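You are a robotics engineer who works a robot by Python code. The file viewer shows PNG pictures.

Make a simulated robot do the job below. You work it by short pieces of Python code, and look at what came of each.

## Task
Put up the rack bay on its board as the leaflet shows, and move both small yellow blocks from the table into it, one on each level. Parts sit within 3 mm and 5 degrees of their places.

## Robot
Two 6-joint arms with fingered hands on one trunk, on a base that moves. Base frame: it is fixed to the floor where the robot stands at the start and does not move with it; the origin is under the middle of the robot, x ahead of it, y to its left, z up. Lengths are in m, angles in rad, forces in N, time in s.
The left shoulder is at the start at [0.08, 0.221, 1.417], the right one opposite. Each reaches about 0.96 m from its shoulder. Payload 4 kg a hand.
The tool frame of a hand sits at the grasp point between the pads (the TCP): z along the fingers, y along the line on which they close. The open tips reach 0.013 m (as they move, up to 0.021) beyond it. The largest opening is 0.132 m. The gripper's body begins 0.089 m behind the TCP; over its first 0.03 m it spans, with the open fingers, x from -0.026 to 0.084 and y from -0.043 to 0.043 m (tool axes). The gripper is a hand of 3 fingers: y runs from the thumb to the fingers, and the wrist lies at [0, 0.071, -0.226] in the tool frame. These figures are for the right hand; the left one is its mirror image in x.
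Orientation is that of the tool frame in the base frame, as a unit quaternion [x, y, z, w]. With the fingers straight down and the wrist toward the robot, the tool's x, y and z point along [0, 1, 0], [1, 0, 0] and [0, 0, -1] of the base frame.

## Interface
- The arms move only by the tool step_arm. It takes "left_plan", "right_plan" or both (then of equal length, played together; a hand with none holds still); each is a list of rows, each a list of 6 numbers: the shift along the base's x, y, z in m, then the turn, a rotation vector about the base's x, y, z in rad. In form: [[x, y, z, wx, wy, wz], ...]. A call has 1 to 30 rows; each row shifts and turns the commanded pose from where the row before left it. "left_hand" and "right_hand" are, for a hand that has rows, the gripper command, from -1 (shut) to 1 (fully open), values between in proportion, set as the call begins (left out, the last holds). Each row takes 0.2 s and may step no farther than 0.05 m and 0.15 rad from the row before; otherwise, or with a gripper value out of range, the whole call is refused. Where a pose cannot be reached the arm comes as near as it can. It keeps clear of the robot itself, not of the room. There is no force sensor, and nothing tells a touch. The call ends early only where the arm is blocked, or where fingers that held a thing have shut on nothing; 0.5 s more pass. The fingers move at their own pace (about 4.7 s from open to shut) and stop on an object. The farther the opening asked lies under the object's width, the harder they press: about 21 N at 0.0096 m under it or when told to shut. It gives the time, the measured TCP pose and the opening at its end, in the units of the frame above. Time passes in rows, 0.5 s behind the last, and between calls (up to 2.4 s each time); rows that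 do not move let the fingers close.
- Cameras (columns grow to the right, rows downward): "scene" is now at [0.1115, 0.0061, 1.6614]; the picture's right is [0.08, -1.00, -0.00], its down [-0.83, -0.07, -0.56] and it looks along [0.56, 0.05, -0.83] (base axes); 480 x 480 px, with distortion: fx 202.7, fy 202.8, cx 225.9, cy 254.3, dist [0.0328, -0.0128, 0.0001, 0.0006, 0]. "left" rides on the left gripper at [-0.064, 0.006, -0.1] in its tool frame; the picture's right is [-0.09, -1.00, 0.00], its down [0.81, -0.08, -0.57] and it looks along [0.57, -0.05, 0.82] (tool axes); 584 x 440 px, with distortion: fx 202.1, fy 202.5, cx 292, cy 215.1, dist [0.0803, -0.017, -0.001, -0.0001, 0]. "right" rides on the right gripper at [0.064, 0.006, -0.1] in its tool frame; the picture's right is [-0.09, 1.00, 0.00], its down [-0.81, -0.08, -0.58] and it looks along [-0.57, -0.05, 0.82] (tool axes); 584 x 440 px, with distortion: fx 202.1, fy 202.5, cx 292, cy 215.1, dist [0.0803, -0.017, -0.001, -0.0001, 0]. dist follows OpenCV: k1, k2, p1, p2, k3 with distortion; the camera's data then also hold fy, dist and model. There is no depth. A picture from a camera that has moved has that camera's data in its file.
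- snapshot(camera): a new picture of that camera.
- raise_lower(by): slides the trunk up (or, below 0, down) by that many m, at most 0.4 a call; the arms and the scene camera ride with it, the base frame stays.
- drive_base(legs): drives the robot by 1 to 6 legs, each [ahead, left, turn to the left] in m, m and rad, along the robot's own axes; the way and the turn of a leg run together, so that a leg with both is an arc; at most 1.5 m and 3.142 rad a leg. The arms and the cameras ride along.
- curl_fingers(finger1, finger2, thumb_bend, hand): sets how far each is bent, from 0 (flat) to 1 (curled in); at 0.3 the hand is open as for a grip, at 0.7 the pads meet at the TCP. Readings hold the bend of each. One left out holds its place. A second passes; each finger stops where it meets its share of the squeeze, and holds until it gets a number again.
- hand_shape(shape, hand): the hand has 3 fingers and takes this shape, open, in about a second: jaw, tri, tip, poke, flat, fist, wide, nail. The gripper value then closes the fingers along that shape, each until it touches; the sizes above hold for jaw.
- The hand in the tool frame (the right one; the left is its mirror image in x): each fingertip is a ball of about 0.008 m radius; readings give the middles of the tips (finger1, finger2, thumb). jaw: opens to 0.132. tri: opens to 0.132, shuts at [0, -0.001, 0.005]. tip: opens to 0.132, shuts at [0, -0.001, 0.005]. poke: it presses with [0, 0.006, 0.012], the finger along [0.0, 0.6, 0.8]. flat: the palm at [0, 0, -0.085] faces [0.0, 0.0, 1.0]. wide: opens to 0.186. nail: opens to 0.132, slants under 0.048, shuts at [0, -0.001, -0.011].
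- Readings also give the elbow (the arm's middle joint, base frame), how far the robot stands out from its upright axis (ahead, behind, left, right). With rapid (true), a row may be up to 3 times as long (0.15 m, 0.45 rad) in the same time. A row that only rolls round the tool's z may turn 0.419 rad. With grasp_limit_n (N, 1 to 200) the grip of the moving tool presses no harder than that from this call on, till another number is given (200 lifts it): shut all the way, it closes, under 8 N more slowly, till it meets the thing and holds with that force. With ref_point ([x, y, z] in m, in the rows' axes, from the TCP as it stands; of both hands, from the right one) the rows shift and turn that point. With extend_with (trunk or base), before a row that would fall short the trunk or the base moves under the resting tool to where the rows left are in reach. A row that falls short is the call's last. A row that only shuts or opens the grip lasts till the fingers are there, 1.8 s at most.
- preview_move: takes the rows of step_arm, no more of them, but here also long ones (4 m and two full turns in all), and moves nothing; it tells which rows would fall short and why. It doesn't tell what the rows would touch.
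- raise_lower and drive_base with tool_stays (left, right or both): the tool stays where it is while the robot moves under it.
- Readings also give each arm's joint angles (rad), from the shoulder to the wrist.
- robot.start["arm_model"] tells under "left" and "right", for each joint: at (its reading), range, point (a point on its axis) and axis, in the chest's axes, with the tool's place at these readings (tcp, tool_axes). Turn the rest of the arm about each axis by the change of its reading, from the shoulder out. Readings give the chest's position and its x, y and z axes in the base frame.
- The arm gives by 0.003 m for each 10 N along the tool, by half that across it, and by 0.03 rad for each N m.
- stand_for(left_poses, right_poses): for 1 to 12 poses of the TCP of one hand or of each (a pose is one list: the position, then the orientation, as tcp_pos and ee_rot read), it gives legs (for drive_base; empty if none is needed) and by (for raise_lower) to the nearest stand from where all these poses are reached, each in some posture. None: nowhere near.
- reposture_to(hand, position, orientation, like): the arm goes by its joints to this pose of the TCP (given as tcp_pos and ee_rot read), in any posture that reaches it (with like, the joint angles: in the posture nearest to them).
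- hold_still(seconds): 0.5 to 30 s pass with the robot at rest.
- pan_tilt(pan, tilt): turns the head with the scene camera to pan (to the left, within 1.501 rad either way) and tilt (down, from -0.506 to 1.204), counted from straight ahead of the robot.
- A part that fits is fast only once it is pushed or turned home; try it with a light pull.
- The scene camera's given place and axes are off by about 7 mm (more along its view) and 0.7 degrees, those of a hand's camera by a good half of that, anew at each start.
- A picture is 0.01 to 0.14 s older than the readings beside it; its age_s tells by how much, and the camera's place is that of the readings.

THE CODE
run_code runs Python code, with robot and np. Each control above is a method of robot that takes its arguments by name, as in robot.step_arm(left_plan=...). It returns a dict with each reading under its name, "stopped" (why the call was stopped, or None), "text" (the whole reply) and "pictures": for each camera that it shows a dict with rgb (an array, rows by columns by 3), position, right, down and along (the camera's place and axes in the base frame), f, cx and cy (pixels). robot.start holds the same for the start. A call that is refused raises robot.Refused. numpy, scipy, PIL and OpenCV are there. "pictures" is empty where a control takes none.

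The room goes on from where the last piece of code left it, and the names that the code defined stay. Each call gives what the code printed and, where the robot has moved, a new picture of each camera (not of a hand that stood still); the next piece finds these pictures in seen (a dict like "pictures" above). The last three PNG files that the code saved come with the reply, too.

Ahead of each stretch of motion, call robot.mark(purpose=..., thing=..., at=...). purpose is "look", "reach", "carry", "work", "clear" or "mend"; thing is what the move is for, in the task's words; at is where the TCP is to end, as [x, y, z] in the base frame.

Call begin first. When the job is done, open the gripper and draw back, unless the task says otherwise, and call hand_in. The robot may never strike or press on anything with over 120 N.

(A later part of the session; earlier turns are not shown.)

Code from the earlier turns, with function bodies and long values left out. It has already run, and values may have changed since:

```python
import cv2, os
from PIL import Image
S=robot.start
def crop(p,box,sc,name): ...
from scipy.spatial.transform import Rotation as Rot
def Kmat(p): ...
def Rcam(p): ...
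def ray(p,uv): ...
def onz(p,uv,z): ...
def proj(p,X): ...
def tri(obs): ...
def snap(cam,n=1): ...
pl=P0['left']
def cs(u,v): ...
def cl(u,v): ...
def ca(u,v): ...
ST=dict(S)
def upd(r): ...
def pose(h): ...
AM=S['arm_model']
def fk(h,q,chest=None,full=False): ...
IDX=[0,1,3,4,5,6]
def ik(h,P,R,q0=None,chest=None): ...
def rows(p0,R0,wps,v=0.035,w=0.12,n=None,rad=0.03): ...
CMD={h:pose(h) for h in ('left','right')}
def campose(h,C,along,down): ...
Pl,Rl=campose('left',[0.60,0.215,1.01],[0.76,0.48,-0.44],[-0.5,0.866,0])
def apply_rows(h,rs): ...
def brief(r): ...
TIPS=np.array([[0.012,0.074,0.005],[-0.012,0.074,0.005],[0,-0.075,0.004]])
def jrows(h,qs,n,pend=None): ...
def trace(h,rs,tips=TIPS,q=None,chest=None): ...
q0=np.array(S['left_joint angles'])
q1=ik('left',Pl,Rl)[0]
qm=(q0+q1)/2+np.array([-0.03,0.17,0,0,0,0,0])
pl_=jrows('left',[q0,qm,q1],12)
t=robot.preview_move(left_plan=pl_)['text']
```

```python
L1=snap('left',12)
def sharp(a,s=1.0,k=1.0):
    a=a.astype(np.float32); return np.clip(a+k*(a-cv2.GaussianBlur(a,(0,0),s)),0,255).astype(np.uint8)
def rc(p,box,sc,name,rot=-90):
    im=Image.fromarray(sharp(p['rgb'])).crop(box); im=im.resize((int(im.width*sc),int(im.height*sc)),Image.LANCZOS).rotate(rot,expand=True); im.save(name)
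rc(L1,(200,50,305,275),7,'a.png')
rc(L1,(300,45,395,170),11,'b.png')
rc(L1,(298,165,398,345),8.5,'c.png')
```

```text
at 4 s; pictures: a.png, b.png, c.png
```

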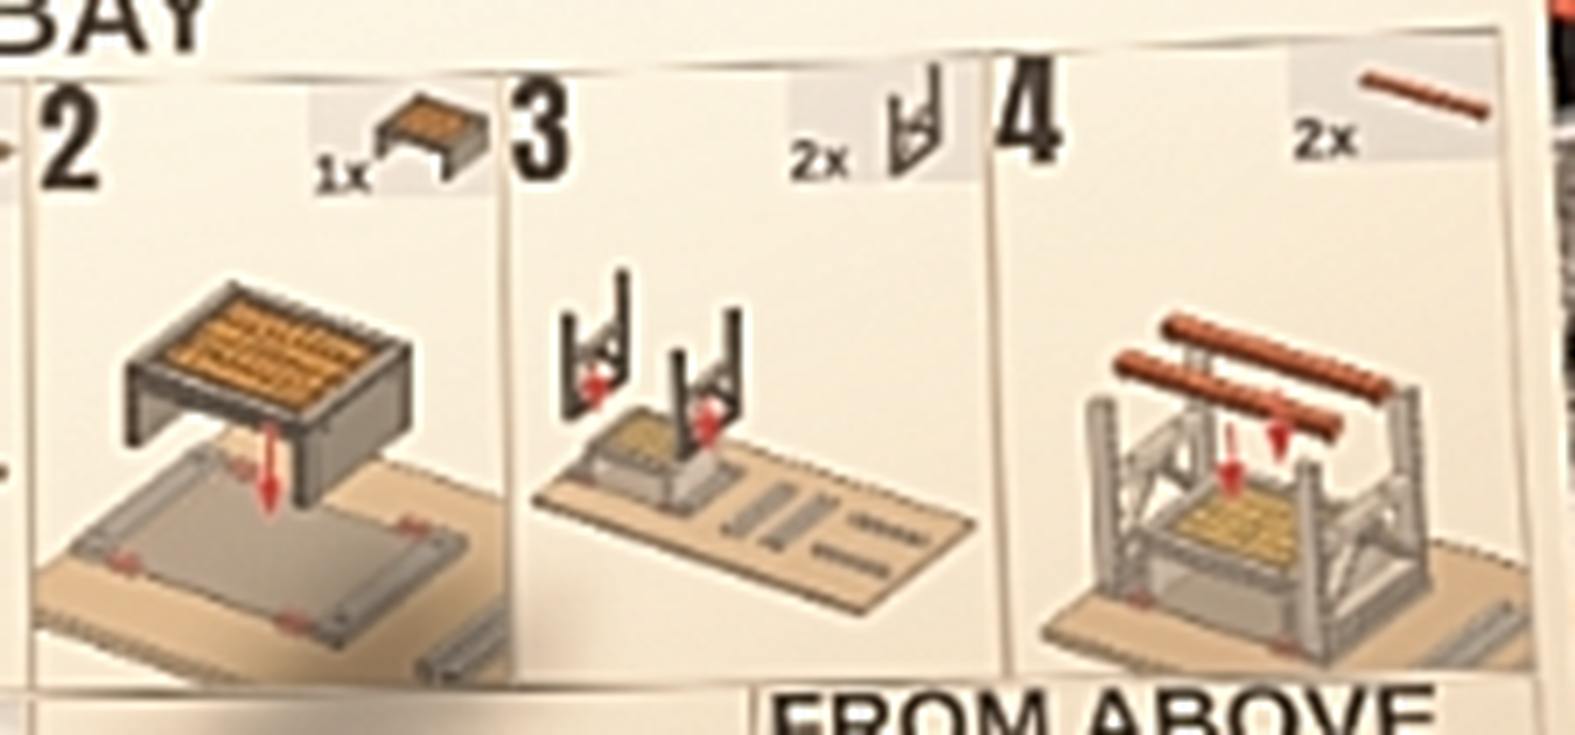

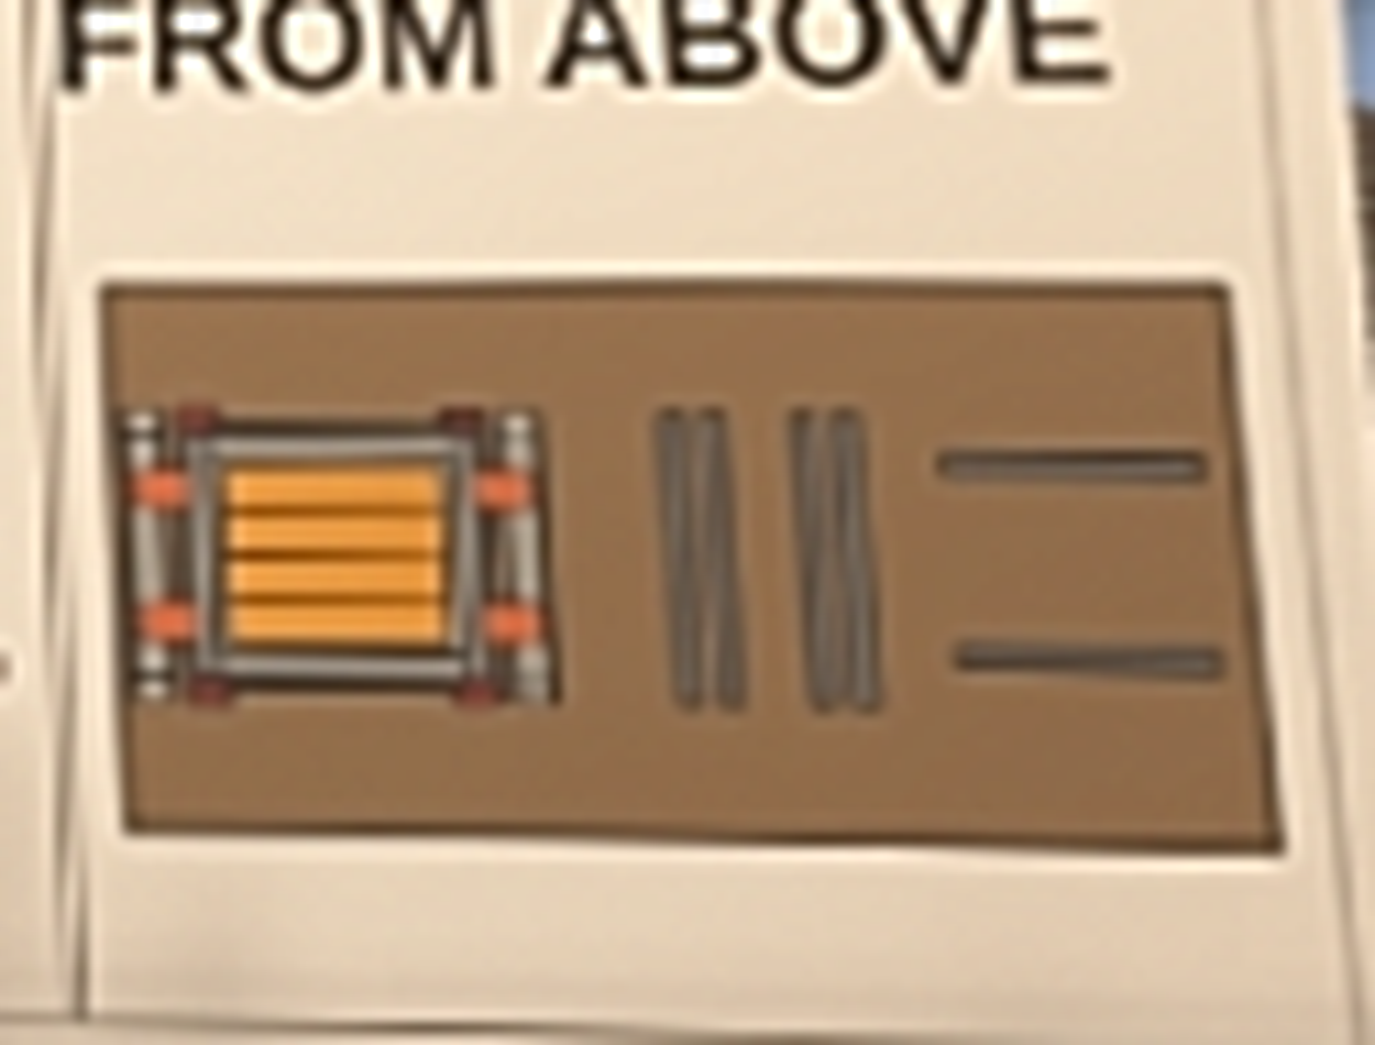

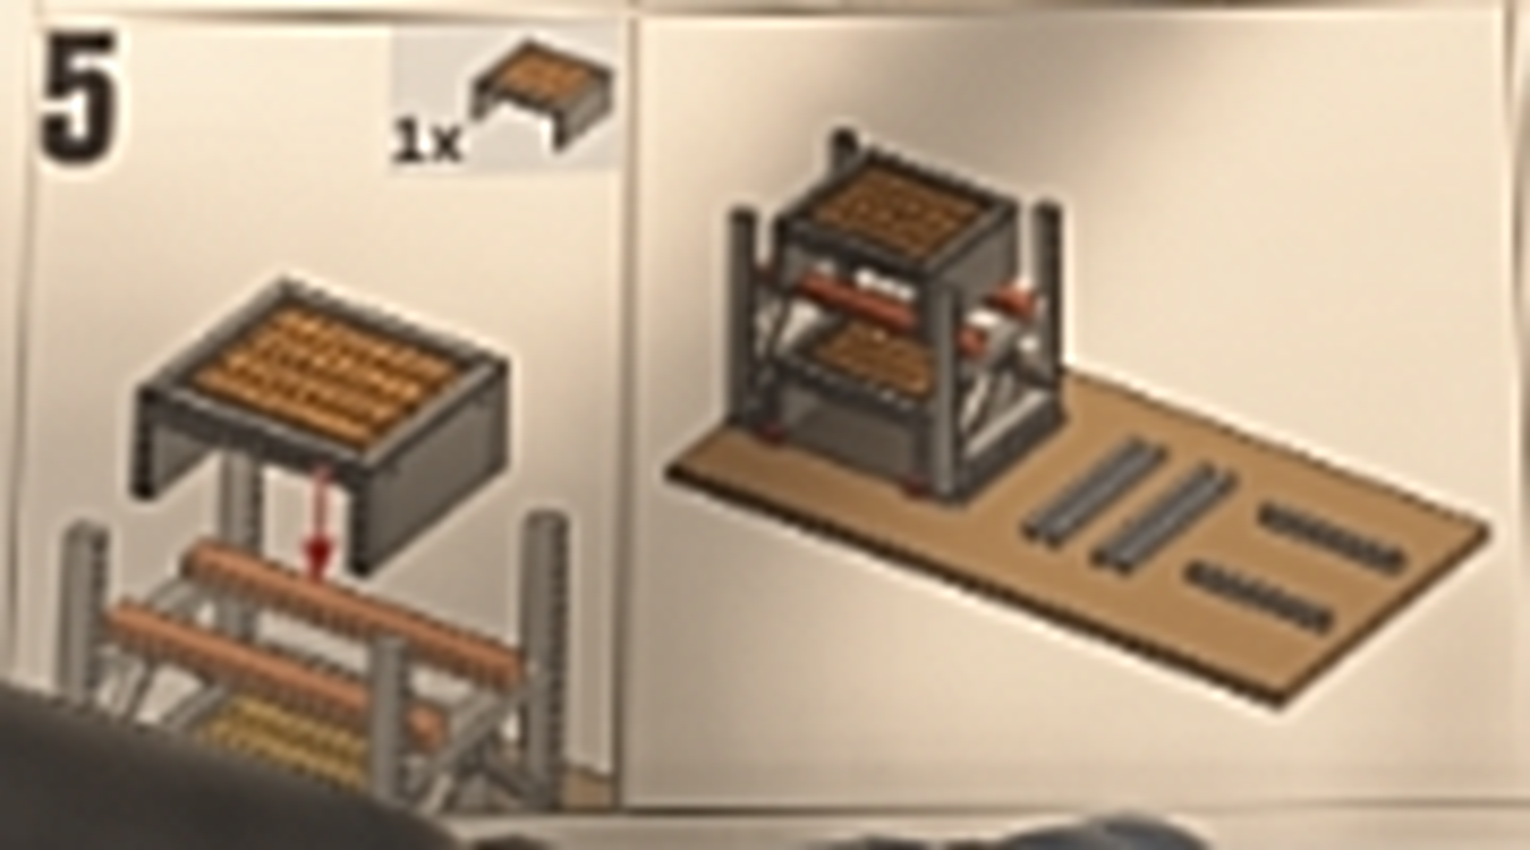

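```python
# rectify FROM ABOVE panel
def unrc(u,v,box,sc):  # inverse of rc (rot -90)
    H=(box[3]-box[1])*sc
    return (box[0]+v/sc-.5, box[1]+(H-u)/sc-.5)
box=(300,45,395,170)
cn=np.array([unrc(*c,box,11) for c in [(127,830),(1282,851),(1226,288),(104,286)]])
def norm(p,uv): return cv2.undistortPointsIter(np.array(uv,float).reshape(-1,1,2),Kmat(p),np.array(p['dist'],float),None,None,(3,100,1e-9)).reshape(-1,2)
def denorm(p,n): return cv2.projectPoints(np.c_[n,np.ones(len(n))],np.zeros(3),np.zeros(3),Kmat(p),np.array(p['dist'],float))[0].reshape(-1,2)
BW,BH=400,192
Hh=cv2.getPerspectiveTransform(np.float32([[0,0],[BW,0],[BW,BH],[0,BH]]),np.float32(norm(L1,cn)))
sc=3.5
U,V=np.meshgrid(np.arange(-10,410,1/sc),np.arange(202,-10,-1/sc))
n=cv2.perspectiveTransform(np.c_[U.ravel(),V.ravel()].reshape(-1,1,2),Hh).reshape(-1,2)
m=denorm(L1,n).astype(np.float32).reshape(*U.shape,2)
im=cv2.remap(sharp(L1['rgb']),m[...,0],m[...,1],cv2.INTER_CUBIC)
for u in range(0,401,20): cv2.putText(im,str(u),(int((u+10)*sc)-10,20),0,.45,(0,0,255)); cv2.line(im,(int((u+10)*sc),25),(int((u+10)*sc),120),(0,0,255))
for v in range(0,193,20): cv2.putText(im,str(v),(0,int((202-v)*sc)),0,.45,(0,0,255)); cv2.line(im,(620,int((202-v)*sc)),(680,int((202-v)*sc)),(0,0,255))
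Image.fromarray(im).save('a.png')
SC1=snap('scene',10)
def ortho(p,z,x0,x1,y0,y1,ppm,name,grid=0.1):
    X,Y=np.meshgrid(np.arange(x1,x0,-1/ppm),np.arange(y1,y0,-1/ppm),indexing='ij')
    m=proj(p,np.c_[X.ravel(),Y.ravel(),np.full(X.size,z)]).astype(np.float32).reshape(*X.shape,2)
    im=cv2.remap(p['rgb'],m[...,0],m[...,1],cv2.INTER_CUBIC)
    for x in np.arange(np.ceil(x0/grid)*grid,x1,grid):
        cv2.putText(im,'%.2f'%x,(0,int((x1-x)*ppm)),0,.5,(255,0,255))
        for y in np.arange(np.ceil(y0/grid)*grid,y1,grid): cv2.drawMarker(im,(int((y1-y)*ppm),int((x1-x)*ppm)),(255,0,255),0,7)
    for y in np.arange(np.ceil(y0/grid)*grid,y1,grid): cv2.putText(im,'%.2f'%y,(int((y1-y)*ppm)-15,14),0,.5,(255,0,255))
    Image.fromarray(im).save(name)
ortho(SC1,0.745,0.1,1.3,-0.9,0.7,900,'b.png')
crop(sharp(SC1['rgb']),(140,170,320,340),6,'c.png')
for z in (0.2,0.3,0.4): print('base front',onz(SC1,[(228,369),(270,395),(187,395)],z))
print('leg foot',onz(SC1,[(260,312),(121,383)],0))
for z in (0.75,0.9): print('desk',onz(SC1,[(343,217),(479,338)],z))
```

```text
base front [[ 0.2326  0.0036  0.2   ]
 [ 0.1222 -0.2518  0.2   ]
 [ 0.0821  0.2338  0.2   ]]
base front [[ 0.2242  0.0038  0.3   ]
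 [ 0.1214 -0.2342  0.3   ]
 [ 0.0841  0.2182  0.3   ]]
base front [[ 0.2159  0.004   0.4   ]
 [ 0.1206 -0.2165  0.4   ]
 [ 0.086   0.2026  0.4   ]]
leg foot [[ 0.6775 -0.23    0.    ]
 [ 0.1102  0.728   0.    ]]
desk [[ 1.0562 -0.6348  0.75  ]
 [ 0.3897 -1.0301  0.75  ]]
desk [[ 0.9006 -0.5293  0.9   ]
 [ 0.3438 -0.8596  0.9   ]]
at 4 s; pictures: a.png, b.png, c.png
```

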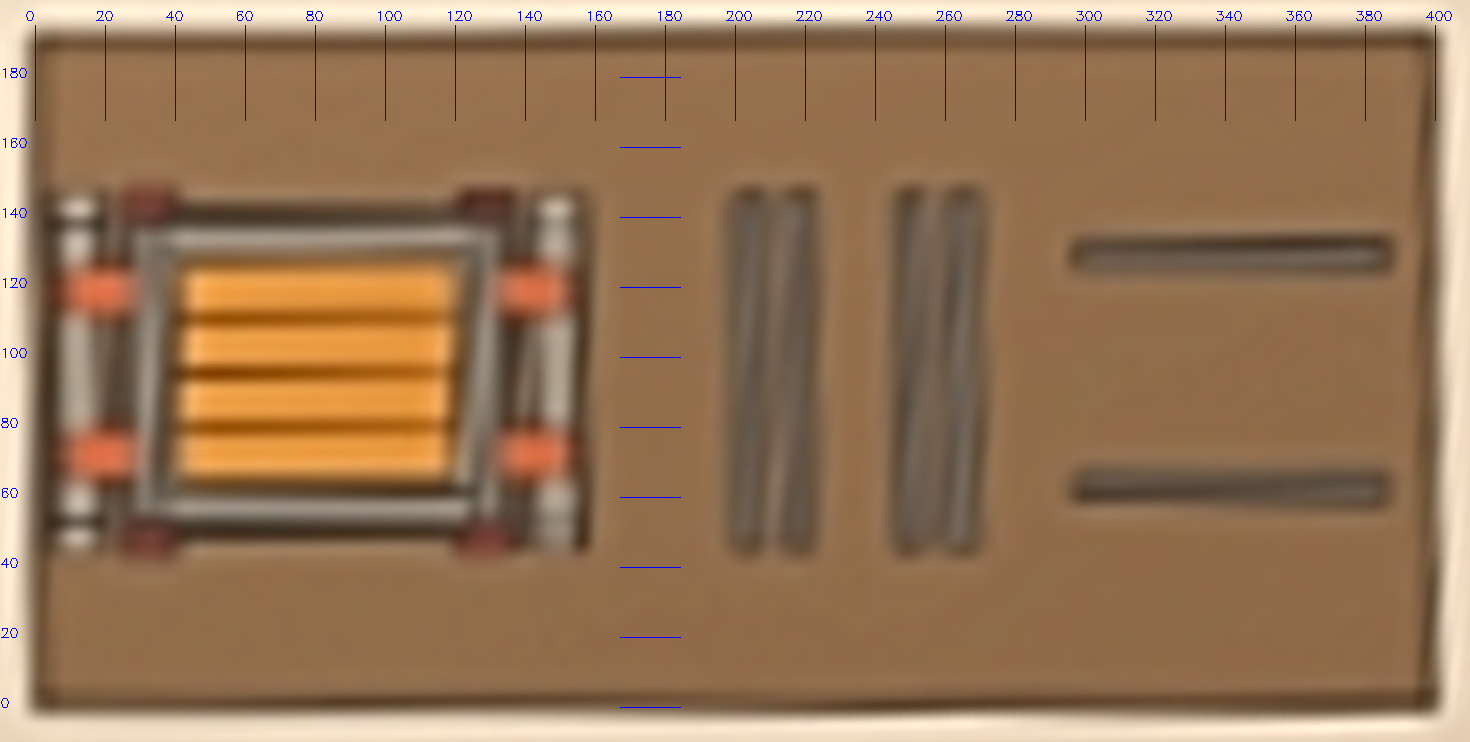

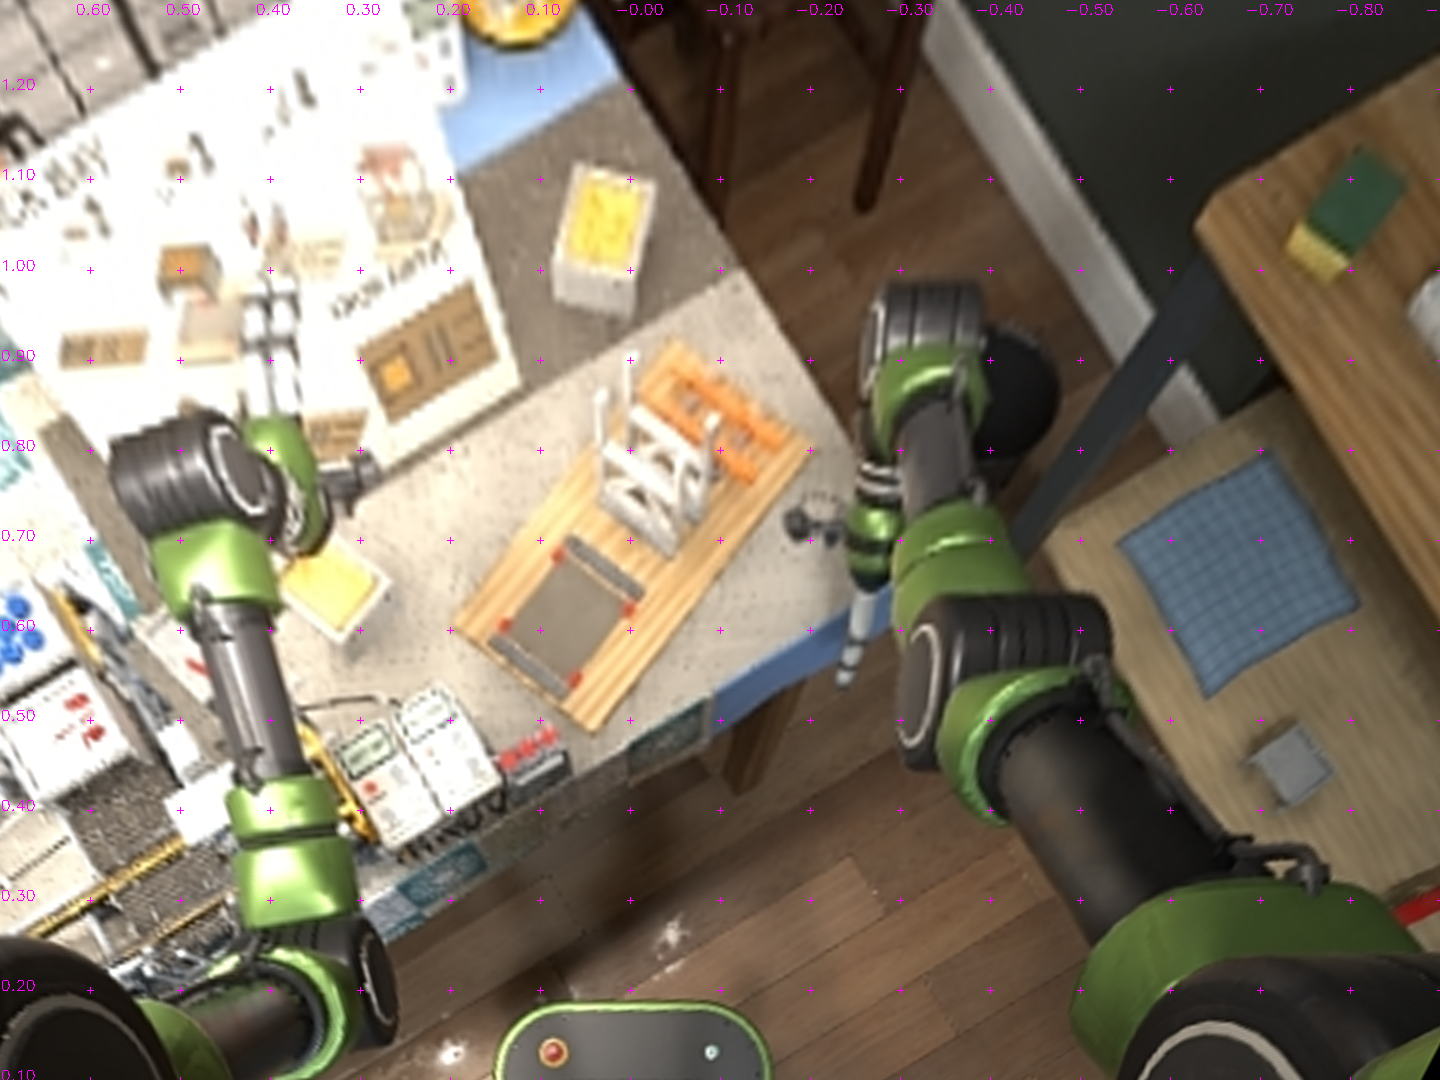

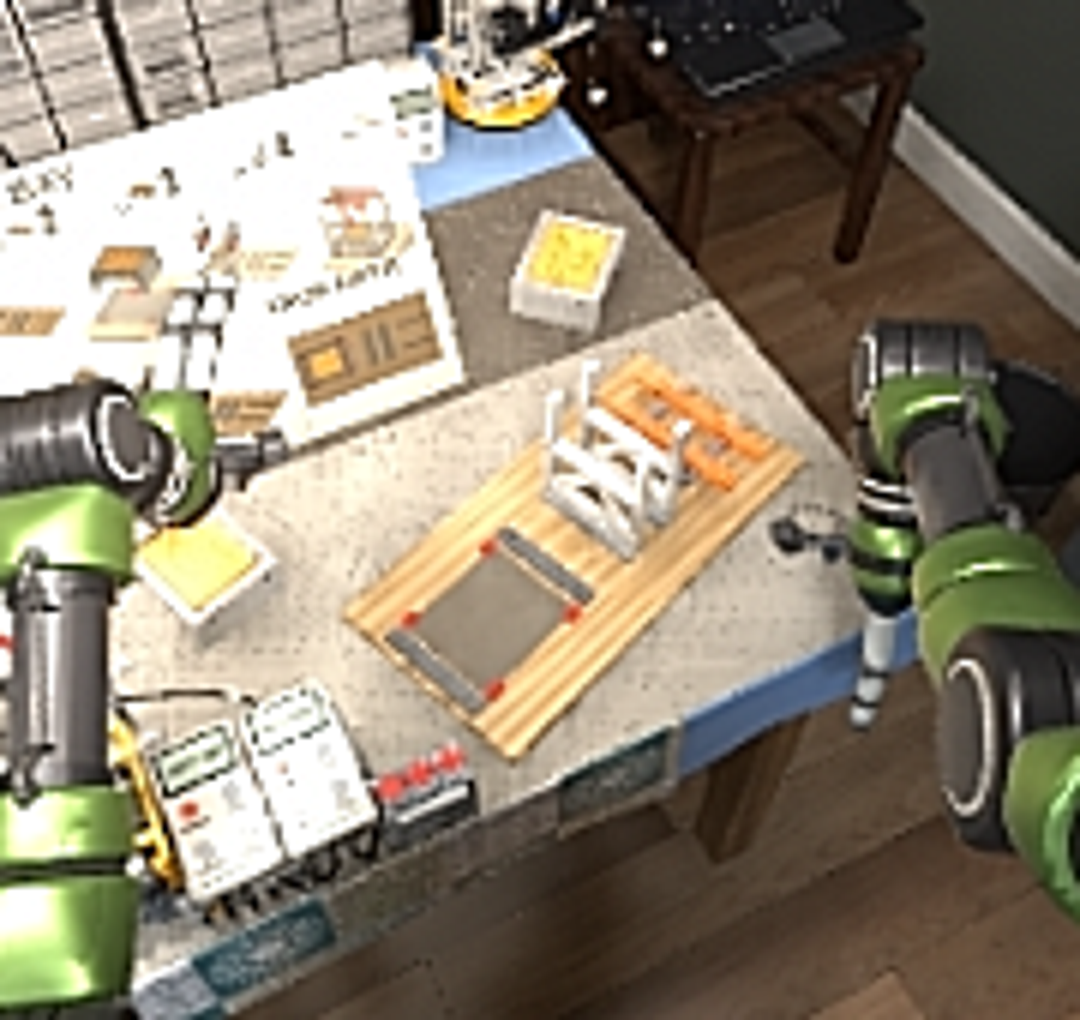

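```python
def Rdown(hd):  # tool down, tool y at heading hd (deg)
    a=np.radians(hd); y=np.array([np.cos(a),np.sin(a),0]); z=np.array([0,0,-1.]); return Rot.from_matrix(np.array([np.cross(y,z),y,z]).T)
def mkgeo(h):
    m=AM[h]; Wc=np.array(m['point'][5]); A=np.array(m['tool_axes']).T
    sh=np.array(m['point'][1]); el=np.array(m['point'][3])
    return dict(wt=A.T@(Wc-np.array(m['tcp'])),sh=sh,l1=np.linalg.norm(el-sh),l2=np.linalg.norm(Wc-el),a1=np.arctan2((el-sh)[2],(el-sh)[0]),a2=np.arctan2((Wc-el)[2],(Wc-el)[0]),A=A,ax=[np.array(a) for a in m['axis']],at=np.array(m['at']),rg=np.array(m['range']))
GEO={h:mkgeo(h) for h in AM}
def rv(a,t): return cv2.Rodrigues(a/np.linalg.norm(a)*t)[0]
def aik(h,P,R,chest=None,flip=False):
    g=GEO[h]; cp,cA=chest if chest is not None else (np.array(ST['chest position']),np.array(ST['chest axes']).T)
    Rm=cA.T@(R.as_matrix() if isinstance(R,Rot) else R); W=cA.T@(np.array(P)-cp)+Rm@g['wt']-g['sh']
    yaw=np.arctan2(W[1],W[0]); rr=np.hypot(W[0],W[1]); d=np.linalg.norm(W)
    c=(d*d-g['l1']**2-g['l2']**2)/(2*g['l1']*g['l2'])
    if abs(c)>=1: return None,-1-(abs(c)-1),0
    e=np.arccos(c); b1=np.arctan2(W[2],rr)-np.arctan2(g['l2']*np.sin(e),g['l1']+g['l2']*c)
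    q=np.zeros(7); q[0]=yaw*np.sign(g['ax'][0][2]); q[1]=g['at'][1]+b1-g['a1']; q[3]=g['at'][3]+e-(g['a2']-g['a1'])
    R3=rv(g['ax'][0],q[0])@rv(g['ax'][1],q[1]-g['at'][1]+q[3]-g['at'][3])
    M=R3.T@Rm@g['A'].T@rv(g['ax'][5],g['at'][5])
    s5=np.sign(g['ax'][4][0]); f=g['ax'][4]*s5; y=g['ax'][5]; B=np.array([f,y,np.cross(f,y)]).T
    s7=np.sign((rv(y,-g['at'][5])@g['ax'][6])@f); N=B.T@M@B
    b=np.arccos(np.clip(N[0,0],-1,1))*(1 if flip else -1); s=np.sign(b)
    q[4]=s5*np.arctan2(N[1,0]*s,-N[2,0]*s); q[5]=b; q[6]=s7*np.arctan2(N[0,1]*s,N[0,2]*s)
    mg=np.min(np.minimum(q-g['rg'][:,0],g['rg'][:,1]-q)[IDX])
    return q,mg,cp[2]+g['l1']*np.sin(b1)
for h in AM: print(aik(h,*pose(h)),ST[h+'_joint angles'])
q,_,_=aik('right',[0.6,0,0.85],Rdown(142)); print(q,fk('right',q)[0],(fk('right',q)[1]*Rdown(142).inv()).magnitude())
def chest(x,y,th,z): return np.array([x+.005*np.cos(th),y+.005*np.sin(th),z]),Rot.from_rotvec([0,0,th]).as_matrix()
BO=np.array([0.488,0.043]); BA=np.radians(-37.5)
def B(u,v,z): return np.r_[BO+np.array([np.cos(BA),np.sin(BA)])*u/1000+np.array([-np.sin(BA),np.cos(BA)])*v/1000,z]
jobs={'blk1':[([0.634,0.332,0.765],51),([0.634,0.332,0.84],51),(B(80,96,0.775),-37.5),(B(80,96,0.84),-37.5)],
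 'frames':[(B(210,96,.82),-37.5),(B(258,96,.82),-37.5),(B(258,96,.9),-37.5),(B(12,96,.9),-37.5),(B(12,96,.82),-37.5)],
 'beams':[(B(365,96,.76),-37.5),(B(320,96,.9),-37.5),(B(80,72,.9),52.5),(B(80,120,.83),52.5)],
 'blk2':[([1.01,0.03,0.765],-12),([1.01,0.03,0.84],-12),(B(80,96,.92),-37.5),(B(80,96,.86),-37.5)]}
RD={a:Rdown(a).as_matrix() for j in jobs.values() for _,b in j for a in (b,b+180)}
def evalbase(x,y,th,zs=np.arange(1.15,1.58,0.03),pr=False):
    out={}
    for n,j in jobs.items():
        for h in AM:
            res=[]
            for z in zs:
                ch=chest(x,y,th,z); M=np.array([[aik(h,p,RD[a+f],ch)[1] for f in (0,180)] for p,a in j])
                if n=='frames': mm=M.min(0); res.append((mm.max(),mm.argmax(),mm.argmax()))
                else: a=M[:2].min(0);b=M[2:].min(0); res.append((min(a.max(),b.max()),a.argmax(),b.argmax()))
            out[n,h]=res
            if pr: print('%7s %5s'%(n,h),' '.join(('%.2f/%d%d'%r_ if r_[0]>0 else '   -   ') for r_ in res))
    return out
print('             ',' '.join('%7.2f'%z for z in np.arange(1.15,1.58,0.03)))
for b in [(0,0,0),(0.15,-0.05,0),(0.2,-0.1,0.2),(0.25,-0.15,0.47),(0.27,-0.1,0.3),(0.3,-0.2,0.47)]:
    print(b); evalbase(*b,pr=True)
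```

```text
(array([ 0.1784,  0.1566,  0.    ,  1.6873,  0.2453, -1.3944, -0.1689]), np.float64(0.6127476811812531), np.float64(1.0526869828739664)) [0.178, 0.147, 0.0, 1.705, 0.244, -1.398, -0.166]
(array([ 0.0015,  0.7004,  0.    ,  0.5977,  0.0004, -1.9983, -0.002 ]), np.float64(0.008830085176823044), np.float64(1.1555250054356607)) [0.0, 0.682, 0.0, 0.639, 0.0, -2.018, 0.0]
[-0.5153  0.4293  0.      1.2035 -0.6503 -1.3721 -1.9167] [ 0.6002 -0.0007  0.8497] 0.00013326704238591564
                 1.15    1.18    1.21    1.24    1.27    1.30    1.33    1.36    1.39    1.42    1.45    1.48    1.51    1.54    1.57
(0, 0, 0)
   blk1  left 0.16/11 0.18/11 0.20/11 0.22/11 0.24/11 0.26/11 0.28/11 0.31/11 0.34/11 0.37/11 0.40/11 0.44/11    -       -       -   
   blk1 right    -       -       -       -       -       -       -       -       -       -       -       -       -       -       -   
 frames  left 0.04/11 0.11/11 0.16/11 0.17/11 0.19/11 0.20/11 0.22/11    -       -       -       -       -       -       -       -   
 frames right    -    0.01/11 0.05/11 0.10/11 0.15/11 0.20/11 0.26/11    -       -       -       -       -       -       -       -   
  beams  left    -       -       -       -       -       -       -       -       -       -       -       -       -       -       -   
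  beams right    -       -       -       -       -       -       -       -       -       -       -       -       -       -       -   
   blk2  left    -       -       -       -       -       -       -       -       -       -       -       -       -       -       -   
   blk2 right    -       -       -       -       -       -       -       -       -       -       -       -       -       -       -   
(0.15, -0.05, 0)
   blk1  left 0.07/11 0.15/11 0.18/11 0.21/11 0.24/11 0.27/11 0.30/11 0.33/11 0.36/11 0.39/11 0.42/11 0.46/11 0.50/11 0.55/11 0.60/11
   blk1 right    -       -       -       -       -       -       -       -       -       -       -       -       -       -       -   
 frames  left    -       -       -    0.05/11 0.09/11 0.12/11 0.14/11 0.15/11 0.17/11 0.19/11 0.21/11 0.23/11 0.26/11 0.29/11 0.24/11
 frames right    -       -       -       -       -       -    0.02/11 0.08/11 0.13/11 0.20/11 0.26/11 0.33/11 0.40/11    -       -   
  beams  left    -       -       -       -       -    0.00/11 0.07/11 0.13/11 0.16/11    -       -       -       -       -       -   
  beams right    -       -       -    0.01/11 0.02/11 0.04/11 0.05/11 0.06/11 0.07/11    -       -       -       -       -       -   
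   blk2  left    -       -       -       -       -       -       -       -       -       -       -       -       -       -       -   
   blk2 right    -       -       -       -       -       -       -       -       -       -       -       -       -       -       -   
(0.2, -0.1, 0.2)
   blk1  left 0.04/11 0.13/11 0.21/11 0.24/11 0.27/11 0.30/11 0.32/11 0.35/11 0.38/11 0.41/11 0.45/11 0.49/11 0.53/11 0.58/11 0.65/11
   blk1 right    -       -       -       -       -    0.01/11    -       -       -       -       -       -       -       -       -   
 frames  left    -       -       -    0.04/11 0.08/11 0.12/11 0.18/11 0.22/11 0.24/11 0.26/11 0.28/11 0.31/11 0.34/11 0.38/11 0.43/11
 frames right    -       -       -       -       -       -       -       -       -    0.06/11 0.12/11 0.19/11 0.26/11 0.33/11 0.38/11
  beams  left    -       -       -       -       -    0.04/11 0.11/11 0.18/11 0.21/11    -       -       -       -       -       -   
  beams right    -       -       -       -       -       -       -       -       -       -       -       -       -       -       -   
   blk2  left    -       -       -       -       -       -       -       -       -       -       -       -       -       -       -   
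   blk2 right    -       -       -       -       -       -       -       -       -       -       -       -       -       -       -   
(0.25, -0.15, 0.47)
   blk1  left 0.02/11 0.11/11 0.15/11 0.18/11 0.20/11 0.22/11 0.24/11 0.26/11 0.29/11 0.32/11 0.35/11 0.38/11 0.42/11 0.47/11 0.46/11
   blk1 right    -       -       -       -    0.02/10 0.08/10 0.14/10 0.21/10    -       -       -       -       -       -       -   
 frames  left    -       -       -    0.03/11 0.12/11 0.18/11 0.23/11 0.29/11 0.34/11 0.37/11 0.39/11 0.43/11 0.47/11 0.51/11 0.50/11
 frames right    -       -       -       -       -       -       -       -       -       -    0.03/00 0.09/00 0.16/00 0.23/00 0.31/00
  beams  left    -       -       -       -    0.04/11 0.11/11 0.19/11 0.26/11 0.31/11    -       -       -       -       -       -   
  beams right    -       -       -       -    0.00/11 0.05/11 0.06/11 0.08/11 0.09/11 0.11/11 0.13/11 0.14/11 0.16/11 0.18/11    -   
   blk2  left    -       -       -       -       -       -       -       -       -       -       -       -       -       -       -   
   blk2 right    -       -       -       -       -       -       -       -       -       -       -       -       -       -       -   
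(0.27, -0.1, 0.3)
   blk1  left 0.00/11 0.06/11 0.10/11 0.14/11 0.20/11 0.25/11 0.28/11 0.31/11 0.33/11 0.36/11 0.40/11 0.43/11 0.47/11 0.52/11 0.58/11
   blk1 right    -       -       -       -       -    0.04/10 0.11/10 0.17/10 0.23/10    -       -       -       -       -       -   
 frames  left    -       -       -       -       -    0.01/11 0.07/11 0.13/11 0.19/11 0.22/11 0.24/11 0.26/11 0.29/11 0.32/11 0.36/11
 frames right    -       -       -       -       -       -       -       -       -       -       -    0.06/00 0.13/00 0.20/00 0.27/00
  beams  left    -       -       -       -       -       -    0.07/11 0.14/11 0.17/11 0.19/11 0.21/11    -       -       -       -   
  beams right    -       -       -       -       -    0.01/11 0.02/11 0.03/11 0.04/11 0.05/11 0.07/11 0.08/11 0.09/11 0.11/11    -   
   blk2  left    -       -       -       -       -       -       -       -       -       -       -       -       -       -       -   
   blk2 right    -       -       -       -       -       -       -       -       -       -       -       -       -       -       -   
(0.3, -0.2, 0.47)
   blk1  left    -    0.02/11 0.03/11 0.04/11 0.06/11 0.07/11 0.08/11 0.10/11 0.11/11 0.13/11 0.15/11 0.17/11 0.19/11 0.22/11 0.27/11
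   blk1 right    -       -    0.00/10 0.06/10 0.13/10 0.19/10    -       -       -       -       -       -       -       -       -   
 frames  left    -       -       -       -    0.02/11 0.10/11 0.16/11 0.22/11 0.29/11 0.36/11 0.44/11 0.51/11 0.55/11 0.59/11 0.64/11
 frames right    -       -       -       -       -       -       -       -       -    0.06/00 0.12/00 0.19/00 0.25/00 0.32/00 0.40/00
  beams  left    -       -       -       -    0.07/11 0.15/11 0.22/11 0.28/11 0.35/11 0.39/11 0.42/11 0.42/11    -       -       -   
  beams right    -       -       -       -       -       -    0.03/11 0.09/11 0.16/11 0.22/11 0.28/11 0.34/11 0.37/11 0.40/11    -   
   blk2  left    -       -       -       -       -       -       -       -       -       -       -       -       -       -       -   
   blk2 right    -       -       -       -       -    0.02/10 0.08/10    -       -       -       -       -       -       -       -
at 4 s; pictures: none, as the robot has not moved
```

```python
import time
def path(p0,a0,p1,a1,zc):
    p0=np.array(p0,float);p1=np.array(p1,float); n=max(2,int(abs(a1-a0)/15)+1)
    out=[(p0,a0),(p1,a1)]
    for u in np.linspace(0,1,n):
        p=p0+(p1-p0)*u; p[2]=zc; out.append((p,a0+(a1-a0)*u))
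    return [(p,Rdown(a).as_matrix()) for p,a in out]
OPT={'blk1':{(a,b):path([0.634,0.332,0.765],a,B(80,96,0.775),b,0.81) for a,b in [(51,142),(51,-38),(-129,-38),(231,142)]},
 'frames':{(a,a):path(B(258,96,.82),a,B(12,96,.82),a,0.885) for a in (-38,142)},
 'beams':{(a,b):path(B(362,96,.76),a,B(80,96,0.835),b,0.89) for a,b in [(142,52),(142,232),(-38,52),(-38,-128)]},
 'blk2p':{(a,a):path([1.005,0.03,0.765],a,[1.0,0.03,0.77],a,0.8) for a in (-12,168)},
 'blk2':{(a,b):path([0.8,0.03,0.9],a,B(80,96,0.86),b,0.91) for a,b in [(-12,-38),(168,142)]}}
def pm(h,pt,ch):
    m=9
    for p,R in pt:
        q,mg,_=aik(h,p,R,ch)
        if q is not None: mg=min(mg,(q[3]-0.15))
        m=min(m,mg)
        if m<0: break
    return m
ZS=[1.2,1.26,1.32,1.37,1.42,1.46,1.50,1.54,1.58]
def eb(b):
    o={}
    for n,op in OPT.items():
        for h in AM:
            o[n,h]=max((round(pm(h,pt,chest(*b,z)),2),k,z) for k,pt in op.items() for z in ZS)
    return o
t0=time.time(); RES=[]
nn=np.array([0.891,0.454]); tt=np.array([-0.454,0.891])
for a in (0.15,0.2):
  for b in (-0.15,-0.22,-0.29,-0.36,-0.43):
    for th in (0.1,0.47,0.8):
        xy=a*nn+b*tt; o=eb((*xy,th)); RES.append((a,b,th,o))
        print(a,b,th,np.round(xy,2),' | '.join('%s%s %.2f %s %.2f'%(n,h[0].upper(),*v) for (n,h),v in o.items() if v[0]>0.05))
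print(time.time()-t0)
```

```text
0.15 -0.15 0.1 [ 0.2  -0.07] blk1L 0.11 (-129, -38) 1.58 | blk1R 0.12 (231, 142) 1.32 | framesL 0.37 (142, 142) 1.58 | framesR 0.38 (142, 142) 1.54 | blk2R 0.50 (168, 142) 1.58
0.15 -0.15 0.47 [ 0.2  -0.07] blk1L 0.11 (-129, -38) 1.50 | blk1R 0.24 (231, 142) 1.42 | framesL 0.37 (142, 142) 1.50 | framesR 0.37 (142, 142) 1.58 | blk2pR 0.57 (168, 168) 1.26 | blk2R 0.40 (168, 142) 1.58
0.15 -0.15 0.8 [ 0.2  -0.07] blk1R 0.34 (231, 142) 1.50 | framesL 0.36 (142, 142) 1.37 | framesR 0.31 (142, 142) 1.58 | blk2pR 0.57 (168, 168) 1.37 | blk2R 0.38 (168, 142) 1.58
0.15 -0.22 0.1 [ 0.23 -0.13] blk1L 0.24 (-129, -38) 1.58 | framesL 0.50 (142, 142) 1.58 | framesR 0.27 (142, 142) 1.50 | blk2R 0.37 (168, 142) 1.54
0.15 -0.22 0.47 [ 0.23 -0.13] blk1L 0.21 (-129, -38) 1.54 | blk1R 0.08 (231, 142) 1.37 | framesL 0.50 (142, 142) 1.54 | framesR 0.35 (-38, -38) 1.58 | beamsR 0.09 (142, 232) 1.54 | blk2pR 0.68 (168, 168) 1.26 | blk2R 0.34 (168, 142) 1.58
0.15 -0.22 0.8 [ 0.23 -0.13] blk1L 0.07 (-129, -38) 1.46 | blk1R 0.23 (231, 142) 1.46 | framesL 0.48 (142, 142) 1.46 | framesR 0.25 (142, 142) 1.58 | beamsR 0.16 (142, 232) 1.58 | blk2pR 0.70 (168, 168) 1.37 | blk2L 0.09 (168, 142) 1.50 | blk2R 0.28 (168, 142) 1.58
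0.15 -0.29 0.1 [ 0.27 -0.19] blk1L 0.18 (-129, -38) 1.58 | framesL 0.66 (142, 142) 1.58 | framesR 0.35 (-38, -38) 1.50 | beamsR 0.11 (142, 232) 1.46 | blk2pL 0.14 (168, 168) 1.32 | blk2L 0.18 (168, 142) 1.58 | blk2R 0.36 (168, 142) 1.54
0.15 -0.29 0.47 [ 0.27 -0.19] blk1L 0.19 (-129, -38) 1.54 | framesL 0.63 (142, 142) 1.54 | framesR 0.45 (-38, -38) 1.58 | beamsR 0.28 (142, 232) 1.54 | blk2pR 0.63 (168, 168) 1.26 | blk2L 0.19 (168, 142) 1.58 | blk2R 0.32 (168, 142) 1.58
0.15 -0.29 0.8 [ 0.27 -0.19] blk1L 0.18 (-129, -38) 1.50 | blk1R 0.08 (231, 142) 1.42 | framesL 0.61 (142, 142) 1.46 | framesR 0.35 (-38, -38) 1.58 | beamsR 0.41 (142, 232) 1.58 | blk2pR 0.75 (168, 168) 1.32 | blk2L 0.27 (168, 142) 1.54 | blk2R 0.22 (168, 142) 1.58
0.15 -0.36 0.1 [ 0.3  -0.25] framesL 0.60 (142, 142) 1.58 | framesR 0.35 (-38, -38) 1.46 | beamsR 0.22 (142, 232) 1.42 | blk2pL 0.30 (168, 168) 1.37 | blk2L 0.40 (168, 142) 1.58 | blk2R 0.21 (168, 142) 1.46
0.15 -0.36 0.47 [ 0.3  -0.25] blk1L 0.13 (-129, -38) 1.54 | framesL 0.70 (142, 142) 1.58 | framesR 0.45 (-38, -38) 1.54 | beamsR 0.39 (142, 232) 1.50 | blk2pL 0.20 (168, 168) 1.20 | blk2pR 0.61 (168, 168) 1.20 | blk2L 0.37 (168, 142) 1.58 | blk2R 0.24 (168, 142) 1.54
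0.15 -0.36 0.8 [ 0.3  -0.25] blk1L 0.19 (-129, -38) 1.50 | framesL 0.59 (142, 142) 1.50 | framesR 0.47 (-38, -38) 1.58 | beamsR 0.51 (142, 232) 1.54 | blk2pR 0.71 (168, 168) 1.32 | blk2L 0.43 (168, 142) 1.58 | blk2R 0.28 (-12, -38) 1.58
0.15 -0.43 0.1 [ 0.33 -0.32] blk1L 0.16 (231, 142) 1.54 | framesL 0.43 (142, 142) 1.58 | framesR 0.26 (-38, -38) 1.37 | beamsR 0.26 (142, 232) 1.37 | blk2pL 0.42 (168, 168) 1.37 | blk2L 0.54 (168, 142) 1.58 | blk2R 0.10 (168, 142) 1.37
0.15 -0.43 0.47 [ 0.33 -0.32] framesL 0.59 (142, 142) 1.58 | framesR 0.37 (-38, -38) 1.46 | beamsR 0.31 (142, 232) 1.46 | blk2pL 0.34 (168, 168) 1.26 | blk2pR 0.41 (168, 168) 1.20 | blk2L 0.55 (168, 142) 1.58 | blk2R 0.24 (-12, -38) 1.46
0.15 -0.43 0.8 [ 0.33 -0.32] framesL 0.57 (142, 142) 1.54 | framesR 0.48 (-38, -38) 1.54 | beamsR 0.43 (142, 232) 1.54 | blk2pR 0.68 (168, 168) 1.32 | blk2L 0.60 (168, 142) 1.58 | blk2R 0.41 (-12, -38) 1.58
0.2 -0.15 0.1 [ 0.25 -0.04] blk1L 0.20 (-129, -38) 1.58 | blk1R 0.18 (231, 142) 1.37 | framesL 0.22 (142, 142) 1.58 | framesR 0.41 (142, 142) 1.58 | blk2pR 0.57 (168, 168) 1.20 | blk2R 0.43 (168, 142) 1.58
0.2 -0.15 0.47 [ 0.25 -0.04] blk1L 0.15 (-129, -38) 1.54 | blk1R 0.30 (231, 142) 1.46 | framesL 0.30 (142, 142) 1.54 | framesR 0.30 (142, 142) 1.58 | blk2pR 0.66 (168, 168) 1.37 | blk2R 0.34 (168, 142) 1.58
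0.2 -0.15 0.8 [ 0.25 -0.04] blk1R 0.46 (231, 142) 1.54 | framesL 0.36 (142, 142) 1.46 | framesR 0.24 (142, 142) 1.58 | blk2pR 0.62 (168, 168) 1.46 | blk2R 0.32 (168, 142) 1.58
0.2 -0.22 0.1 [ 0.28 -0.11] blk1L 0.19 (-129, -38) 1.58 | framesL 0.37 (142, 142) 1.58 | framesR 0.29 (142, 142) 1.54 | blk2pR 0.59 (168, 168) 1.20 | blk2R 0.39 (168, 142) 1.58
0.2 -0.22 0.47 [ 0.28 -0.11] blk1L 0.13 (-129, -38) 1.54 | blk1R 0.13 (231, 142) 1.42 | framesL 0.46 (142, 142) 1.58 | framesR 0.31 (-38, -38) 1.58 | beamsR 0.25 (142, 232) 1.58 | blk2pR 0.71 (168, 168) 1.32 | blk2R 0.27 (168, 142) 1.58
0.2 -0.22 0.8 [ 0.28 -0.11] blk1L 0.11 (-129, -38) 1.50 | blk1R 0.26 (231, 142) 1.50 | framesL 0.49 (142, 142) 1.50 | framesR 0.23 (-38, -38) 1.58 | beamsR 0.36 (142, 232) 1.58 | blk2pR 0.74 (168, 168) 1.42 | blk2L 0.07 (168, 142) 1.58 | blk2R 0.21 (168, 142) 1.58
0.2 -0.29 0.1 [ 0.31 -0.17] blk1L 0.10 (231, 142) 1.58 | framesL 0.56 (142, 142) 1.58 | framesR 0.39 (-38, -38) 1.54 | beamsR 0.21 (142, 232) 1.50 | blk2pL 0.14 (168, 168) 1.42 | blk2pR 0.47 (168, 168) 1.20 | blk2L 0.10 (168, 142) 1.58 | blk2R 0.36 (168, 142) 1.58
0.2 -0.29 0.47 [ 0.31 -0.17] blk1L 0.27 (-129, -38) 1.58 | framesL 0.61 (142, 142) 1.58 | framesR 0.42 (-38, -38) 1.58 | beamsR 0.40 (142, 232) 1.54 | blk2pL 0.08 (168, 168) 1.26 | blk2pR 0.76 (168, 168) 1.32 | blk2L 0.10 (168, 142) 1.58 | blk2R 0.26 (-12, -38) 1.58
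0.2 -0.29 0.8 [ 0.31 -0.17] blk1L 0.23 (-129, -38) 1.54 | blk1R 0.10 (231, 142) 1.46 | framesL 0.59 (142, 142) 1.54 | framesR 0.35 (-38, -38) 1.58 | beamsR 0.57 (142, 232) 1.58 | blk2pR 0.81 (168, 168) 1.42 | blk2L 0.22 (168, 142) 1.58 | blk2R 0.15 (168, 142) 1.58
0.2 -0.36 0.1 [ 0.34 -0.23] framesL 0.56 (142, 142) 1.58 | framesR 0.39 (-38, -38) 1.50 | beamsR 0.32 (142, 232) 1.46 | blk2pL 0.32 (168, 168) 1.46 | blk2L 0.34 (168, 142) 1.58 | blk2R 0.22 (-12, -38) 1.46
0.2 -0.36 0.47 [ 0.34 -0.23] blk1L 0.10 (231, 142) 1.58 | framesL 0.73 (142, 142) 1.58 | framesR 0.43 (-38, -38) 1.54 | beamsR 0.49 (142, 232) 1.54 | blk2pL 0.22 (168, 168) 1.32 | blk2pR 0.64 (168, 168) 1.32 | blk2L 0.30 (168, 142) 1.58 | blk2R 0.38 (-12, -38) 1.58
0.2 -0.36 0.8 [ 0.34 -0.23] blk1L 0.22 (-129, -38) 1.54 | framesL 0.68 (142, 142) 1.54 | framesR 0.48 (-38, -38) 1.58 | beamsR 0.57 (142, 232) 1.58 | blk2pR 0.74 (168, 168) 1.37 | blk2L 0.38 (168, 142) 1.58 | blk2R 0.23 (-12, -38) 1.58
0.2 -0.43 0.1 [ 0.37 -0.29] blk1L 0.36 (231, 142) 1.58 | framesL 0.37 (142, 142) 1.58 | framesR 0.32 (-38, -38) 1.42 | beamsR 0.27 (142, 232) 1.42 | blk2pL 0.49 (168, 168) 1.46 | blk2L 0.51 (168, 142) 1.58 | blk2R 0.26 (-12, -38) 1.42
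0.2 -0.43 0.47 [ 0.37 -0.29] framesL 0.55 (142, 142) 1.58 | framesR 0.45 (-38, -38) 1.50 | beamsR 0.33 (142, 232) 1.50 | blk2pL 0.39 (168, 168) 1.37 | blk2pR 0.61 (168, 168) 1.26 | blk2L 0.50 (168, 142) 1.58 | blk2R 0.38 (-12, -38) 1.54
0.2 -0.43 0.8 [ 0.37 -0.29] framesL 0.63 (142, 142) 1.58 | framesR 0.50 (-38, -38) 1.58 | beamsR 0.46 (142, 232) 1.58 | blk2pL 0.31 (168, 168) 1.20 | blk2pR 0.71 (168, 168) 1.37 | blk2L 0.54 (168, 142) 1.58 | blk2R 0.35 (-12, -38) 1.58
1.5216012001037598
at 4 s; pictures: none, as the robot has not moved
```

```python
PL={'blk1':('left',path([0.634,0.332,0.785],-39,B(80,96,0.795),-128,0.84)),
    'obs':('left',path(B(-70,120,0.86),-135,B(-70,120,0.86),-135,0.88)),
    'fr142':('right',OPT['frames'][142,142]),'fr-38':('right',OPT['frames'][-38,-38]),'frL':('left',OPT['frames'][-38,-38]),
    'beams':('right',OPT['beams'][142,232]),'blk2':('right',OPT['blk2'][168,142])}
out=[]
for a in (0.15,0.18,0.21):
  for b in (-0.2,-0.24,-0.28,-0.32,-0.36):
    for th in (0.3,0.47,0.62,0.8):
      xy=a*nn+b*tt
      zp=max([z for z in np.arange(1.1,1.58,0.02) if pm('right',OPT['blk2p'][168,168],chest(*xy,th,z))>0.1]+[0])
      for z in (1.46,1.5,1.53,1.56,1.58):
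        m={n:pm(h,pt,chest(*xy,th,z)) for n,(h,pt) in PL.items()}
        out.append((min(m[k] for k in ('blk1','obs','fr142','beams','blk2')),a,b,th,z,zp,xy,m))
out.sort(key=lambda x:-x[0])
for o in out[:25]: print('%.2f'%o[0],o[1:5],'zp %.2f'%o[5],np.round(o[6],3),{k:round(float(v),2) for k,v in o[7].items()})
```

```text
0.24 (0.21, -0.24, 0.3, 1.56) zp 1.36 [ 0.296 -0.119] {'blk1': 0.37, 'obs': 0.57, 'fr142': 0.25, 'fr-38': 0.32, 'frL': -1.13, 'beams': 0.25, 'blk2': 0.24}
0.23 (0.21, -0.28, 0.3, 1.56) zp 1.36 [ 0.314 -0.154] {'blk1': 0.42, 'obs': 0.51, 'fr142': 0.27, 'fr-38': 0.38, 'frL': -1.01, 'beams': 0.26, 'blk2': 0.23}
0.20 (0.18, -0.28, 0.3, 1.53) zp 1.30 [ 0.288 -0.168] {'blk1': 0.36, 'obs': 0.42, 'fr142': 0.24, 'fr-38': 0.32, 'frL': -0.02, 'beams': 0.26, 'blk2': 0.2}
0.19 (0.21, -0.2, 0.47, 1.56) zp 1.42 [ 0.278 -0.083] {'blk1': 0.26, 'obs': 0.72, 'fr142': 0.2, 'fr-38': 0.23, 'frL': -1.42, 'beams': 0.19, 'blk2': 0.22}
0.19 (0.21, -0.24, 0.47, 1.56) zp 1.42 [ 0.296 -0.119] {'blk1': 0.34, 'obs': 0.67, 'fr142': 0.19, 'fr-38': 0.29, 'frL': -1.29, 'beams': 0.32, 'blk2': 0.19}
0.18 (0.15, -0.28, 0.3, 1.5) zp 1.24 [ 0.261 -0.181] {'blk1': 0.31, 'obs': 0.36, 'fr142': 0.21, 'fr-38': 0.27, 'frL': -0.07, 'beams': 0.18, 'blk2': 0.18}
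0.17 (0.21, -0.28, 0.47, 1.56) zp 1.42 [ 0.314 -0.154] {'blk1': 0.36, 'obs': 0.58, 'fr142': 0.2, 'fr-38': 0.35, 'frL': -1.16, 'beams': 0.43, 'blk2': 0.17}
0.17 (0.21, -0.24, 0.3, 1.53) zp 1.36 [ 0.296 -0.119] {'blk1': 0.29, 'obs': 0.54, 'fr142': 0.17, 'fr-38': 0.24, 'frL': -1.01, 'beams': 0.22, 'blk2': 0.17}
0.16 (0.18, -0.24, 0.47, 1.53) zp 1.38 [ 0.269 -0.132] {'blk1': 0.34, 'obs': 0.66, 'fr142': 0.16, 'fr-38': 0.23, 'frL': -1.27, 'beams': 0.21, 'blk2': 0.16}
0.16 (0.21, -0.28, 0.3, 1.53) zp 1.36 [ 0.314 -0.154] {'blk1': 0.34, 'obs': 0.47, 'fr142': 0.19, 'fr-38': 0.3, 'frL': -0.08, 'beams': 0.32, 'blk2': 0.16}
0.16 (0.18, -0.24, 0.3, 1.53) zp 1.32 [ 0.269 -0.132] {'blk1': 0.31, 'obs': 0.6, 'fr142': 0.22, 'fr-38': 0.26, 'frL': -1.1, 'beams': 0.16, 'blk2': 0.21}
0.15 (0.18, -0.28, 0.47, 1.53) zp 1.38 [ 0.288 -0.168] {'blk1': 0.39, 'obs': 0.48, 'fr142': 0.17, 'fr-38': 0.29, 'frL': -1.14, 'beams': 0.32, 'blk2': 0.15}
0.14 (0.18, -0.32, 0.47, 1.53) zp 1.36 [ 0.306 -0.203] {'blk1': 0.38, 'obs': 0.24, 'fr142': 0.19, 'fr-38': 0.35, 'frL': -1.03, 'beams': 0.41, 'blk2': 0.14}
0.14 (0.18, -0.24, 0.3, 1.5) zp 1.32 [ 0.269 -0.132] {'blk1': 0.23, 'obs': 0.5, 'fr142': 0.14, 'fr-38': 0.19, 'frL': -0.03, 'beams': 0.14, 'blk2': 0.14}
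0.13 (0.18, -0.28, 0.3, 1.5) zp 1.30 [ 0.288 -0.168] {'blk1': 0.29, 'obs': 0.39, 'fr142': 0.15, 'fr-38': 0.25, 'frL': -0.13, 'beams': 0.23, 'blk2': 0.13}
0.13 (0.21, -0.2, 0.47, 1.53) zp 1.42 [ 0.278 -0.083] {'blk1': 0.26, 'obs': 0.64, 'fr142': 0.13, 'fr-38': 0.15, 'frL': -1.31, 'beams': 0.17, 'blk2': 0.15}
0.13 (0.15, -0.24, 0.47, 1.5) zp 1.34 [ 0.243 -0.146] {'blk1': 0.3, 'obs': 0.59, 'fr142': 0.13, 'fr-38': 0.17, 'frL': -1.26, 'beams': 0.13, 'blk2': 0.14}
0.12 (0.21, -0.2, 0.3, 1.56) zp 1.38 [ 0.278 -0.083] {'blk1': 0.32, 'obs': 0.62, 'fr142': 0.26, 'fr-38': 0.26, 'frL': -1.26, 'beams': 0.12, 'blk2': 0.27}
0.12 (0.15, -0.28, 0.47, 1.5) zp 1.32 [ 0.261 -0.181] {'blk1': 0.34, 'obs': 0.41, 'fr142': 0.14, 'fr-38': 0.23, 'frL': -1.14, 'beams': 0.22, 'blk2': 0.12}
0.12 (0.15, -0.32, 0.47, 1.5) zp 1.30 [ 0.279 -0.217] {'blk1': 0.39, 'obs': 0.21, 'fr142': 0.16, 'fr-38': 0.29, 'frL': -1.02, 'beams': 0.31, 'blk2': 0.12}
0.12 (0.21, -0.24, 0.47, 1.53) zp 1.42 [ 0.296 -0.119] {'blk1': 0.3, 'obs': 0.61, 'fr142': 0.12, 'fr-38': 0.22, 'frL': -1.17, 'beams': 0.29, 'blk2': 0.12}
0.10 (0.21, -0.2, 0.3, 1.53) zp 1.38 [ 0.278 -0.083] {'blk1': 0.24, 'obs': 0.58, 'fr142': 0.18, 'fr-38': 0.19, 'frL': -1.15, 'beams': 0.1, 'blk2': 0.2}
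0.10 (0.21, -0.28, 0.47, 1.53) zp 1.42 [ 0.314 -0.154] {'blk1': 0.35, 'obs': 0.53, 'fr142': 0.12, 'fr-38': 0.28, 'frL': -1.05, 'beams': 0.39, 'blk2': 0.1}
0.10 (0.21, -0.24, 0.3, 1.5) zp 1.36 [ 0.296 -0.119] {'blk1': 0.21, 'obs': 0.46, 'fr142': 0.1, 'fr-38': 0.17, 'frL': -0.05, 'beams': 0.2, 'blk2': 0.1}
0.10 (0.21, -0.32, 0.47, 1.53) zp 1.40 [ 0.332 -0.19 ] {'blk1': 0.4, 'obs': 0.24, 'fr142': 0.14, 'fr-38': 0.34, 'frL': -0.04, 'beams': 0.47, 'blk2': 0.1}
at 4 s; pictures: none, as the robot has not moved
```

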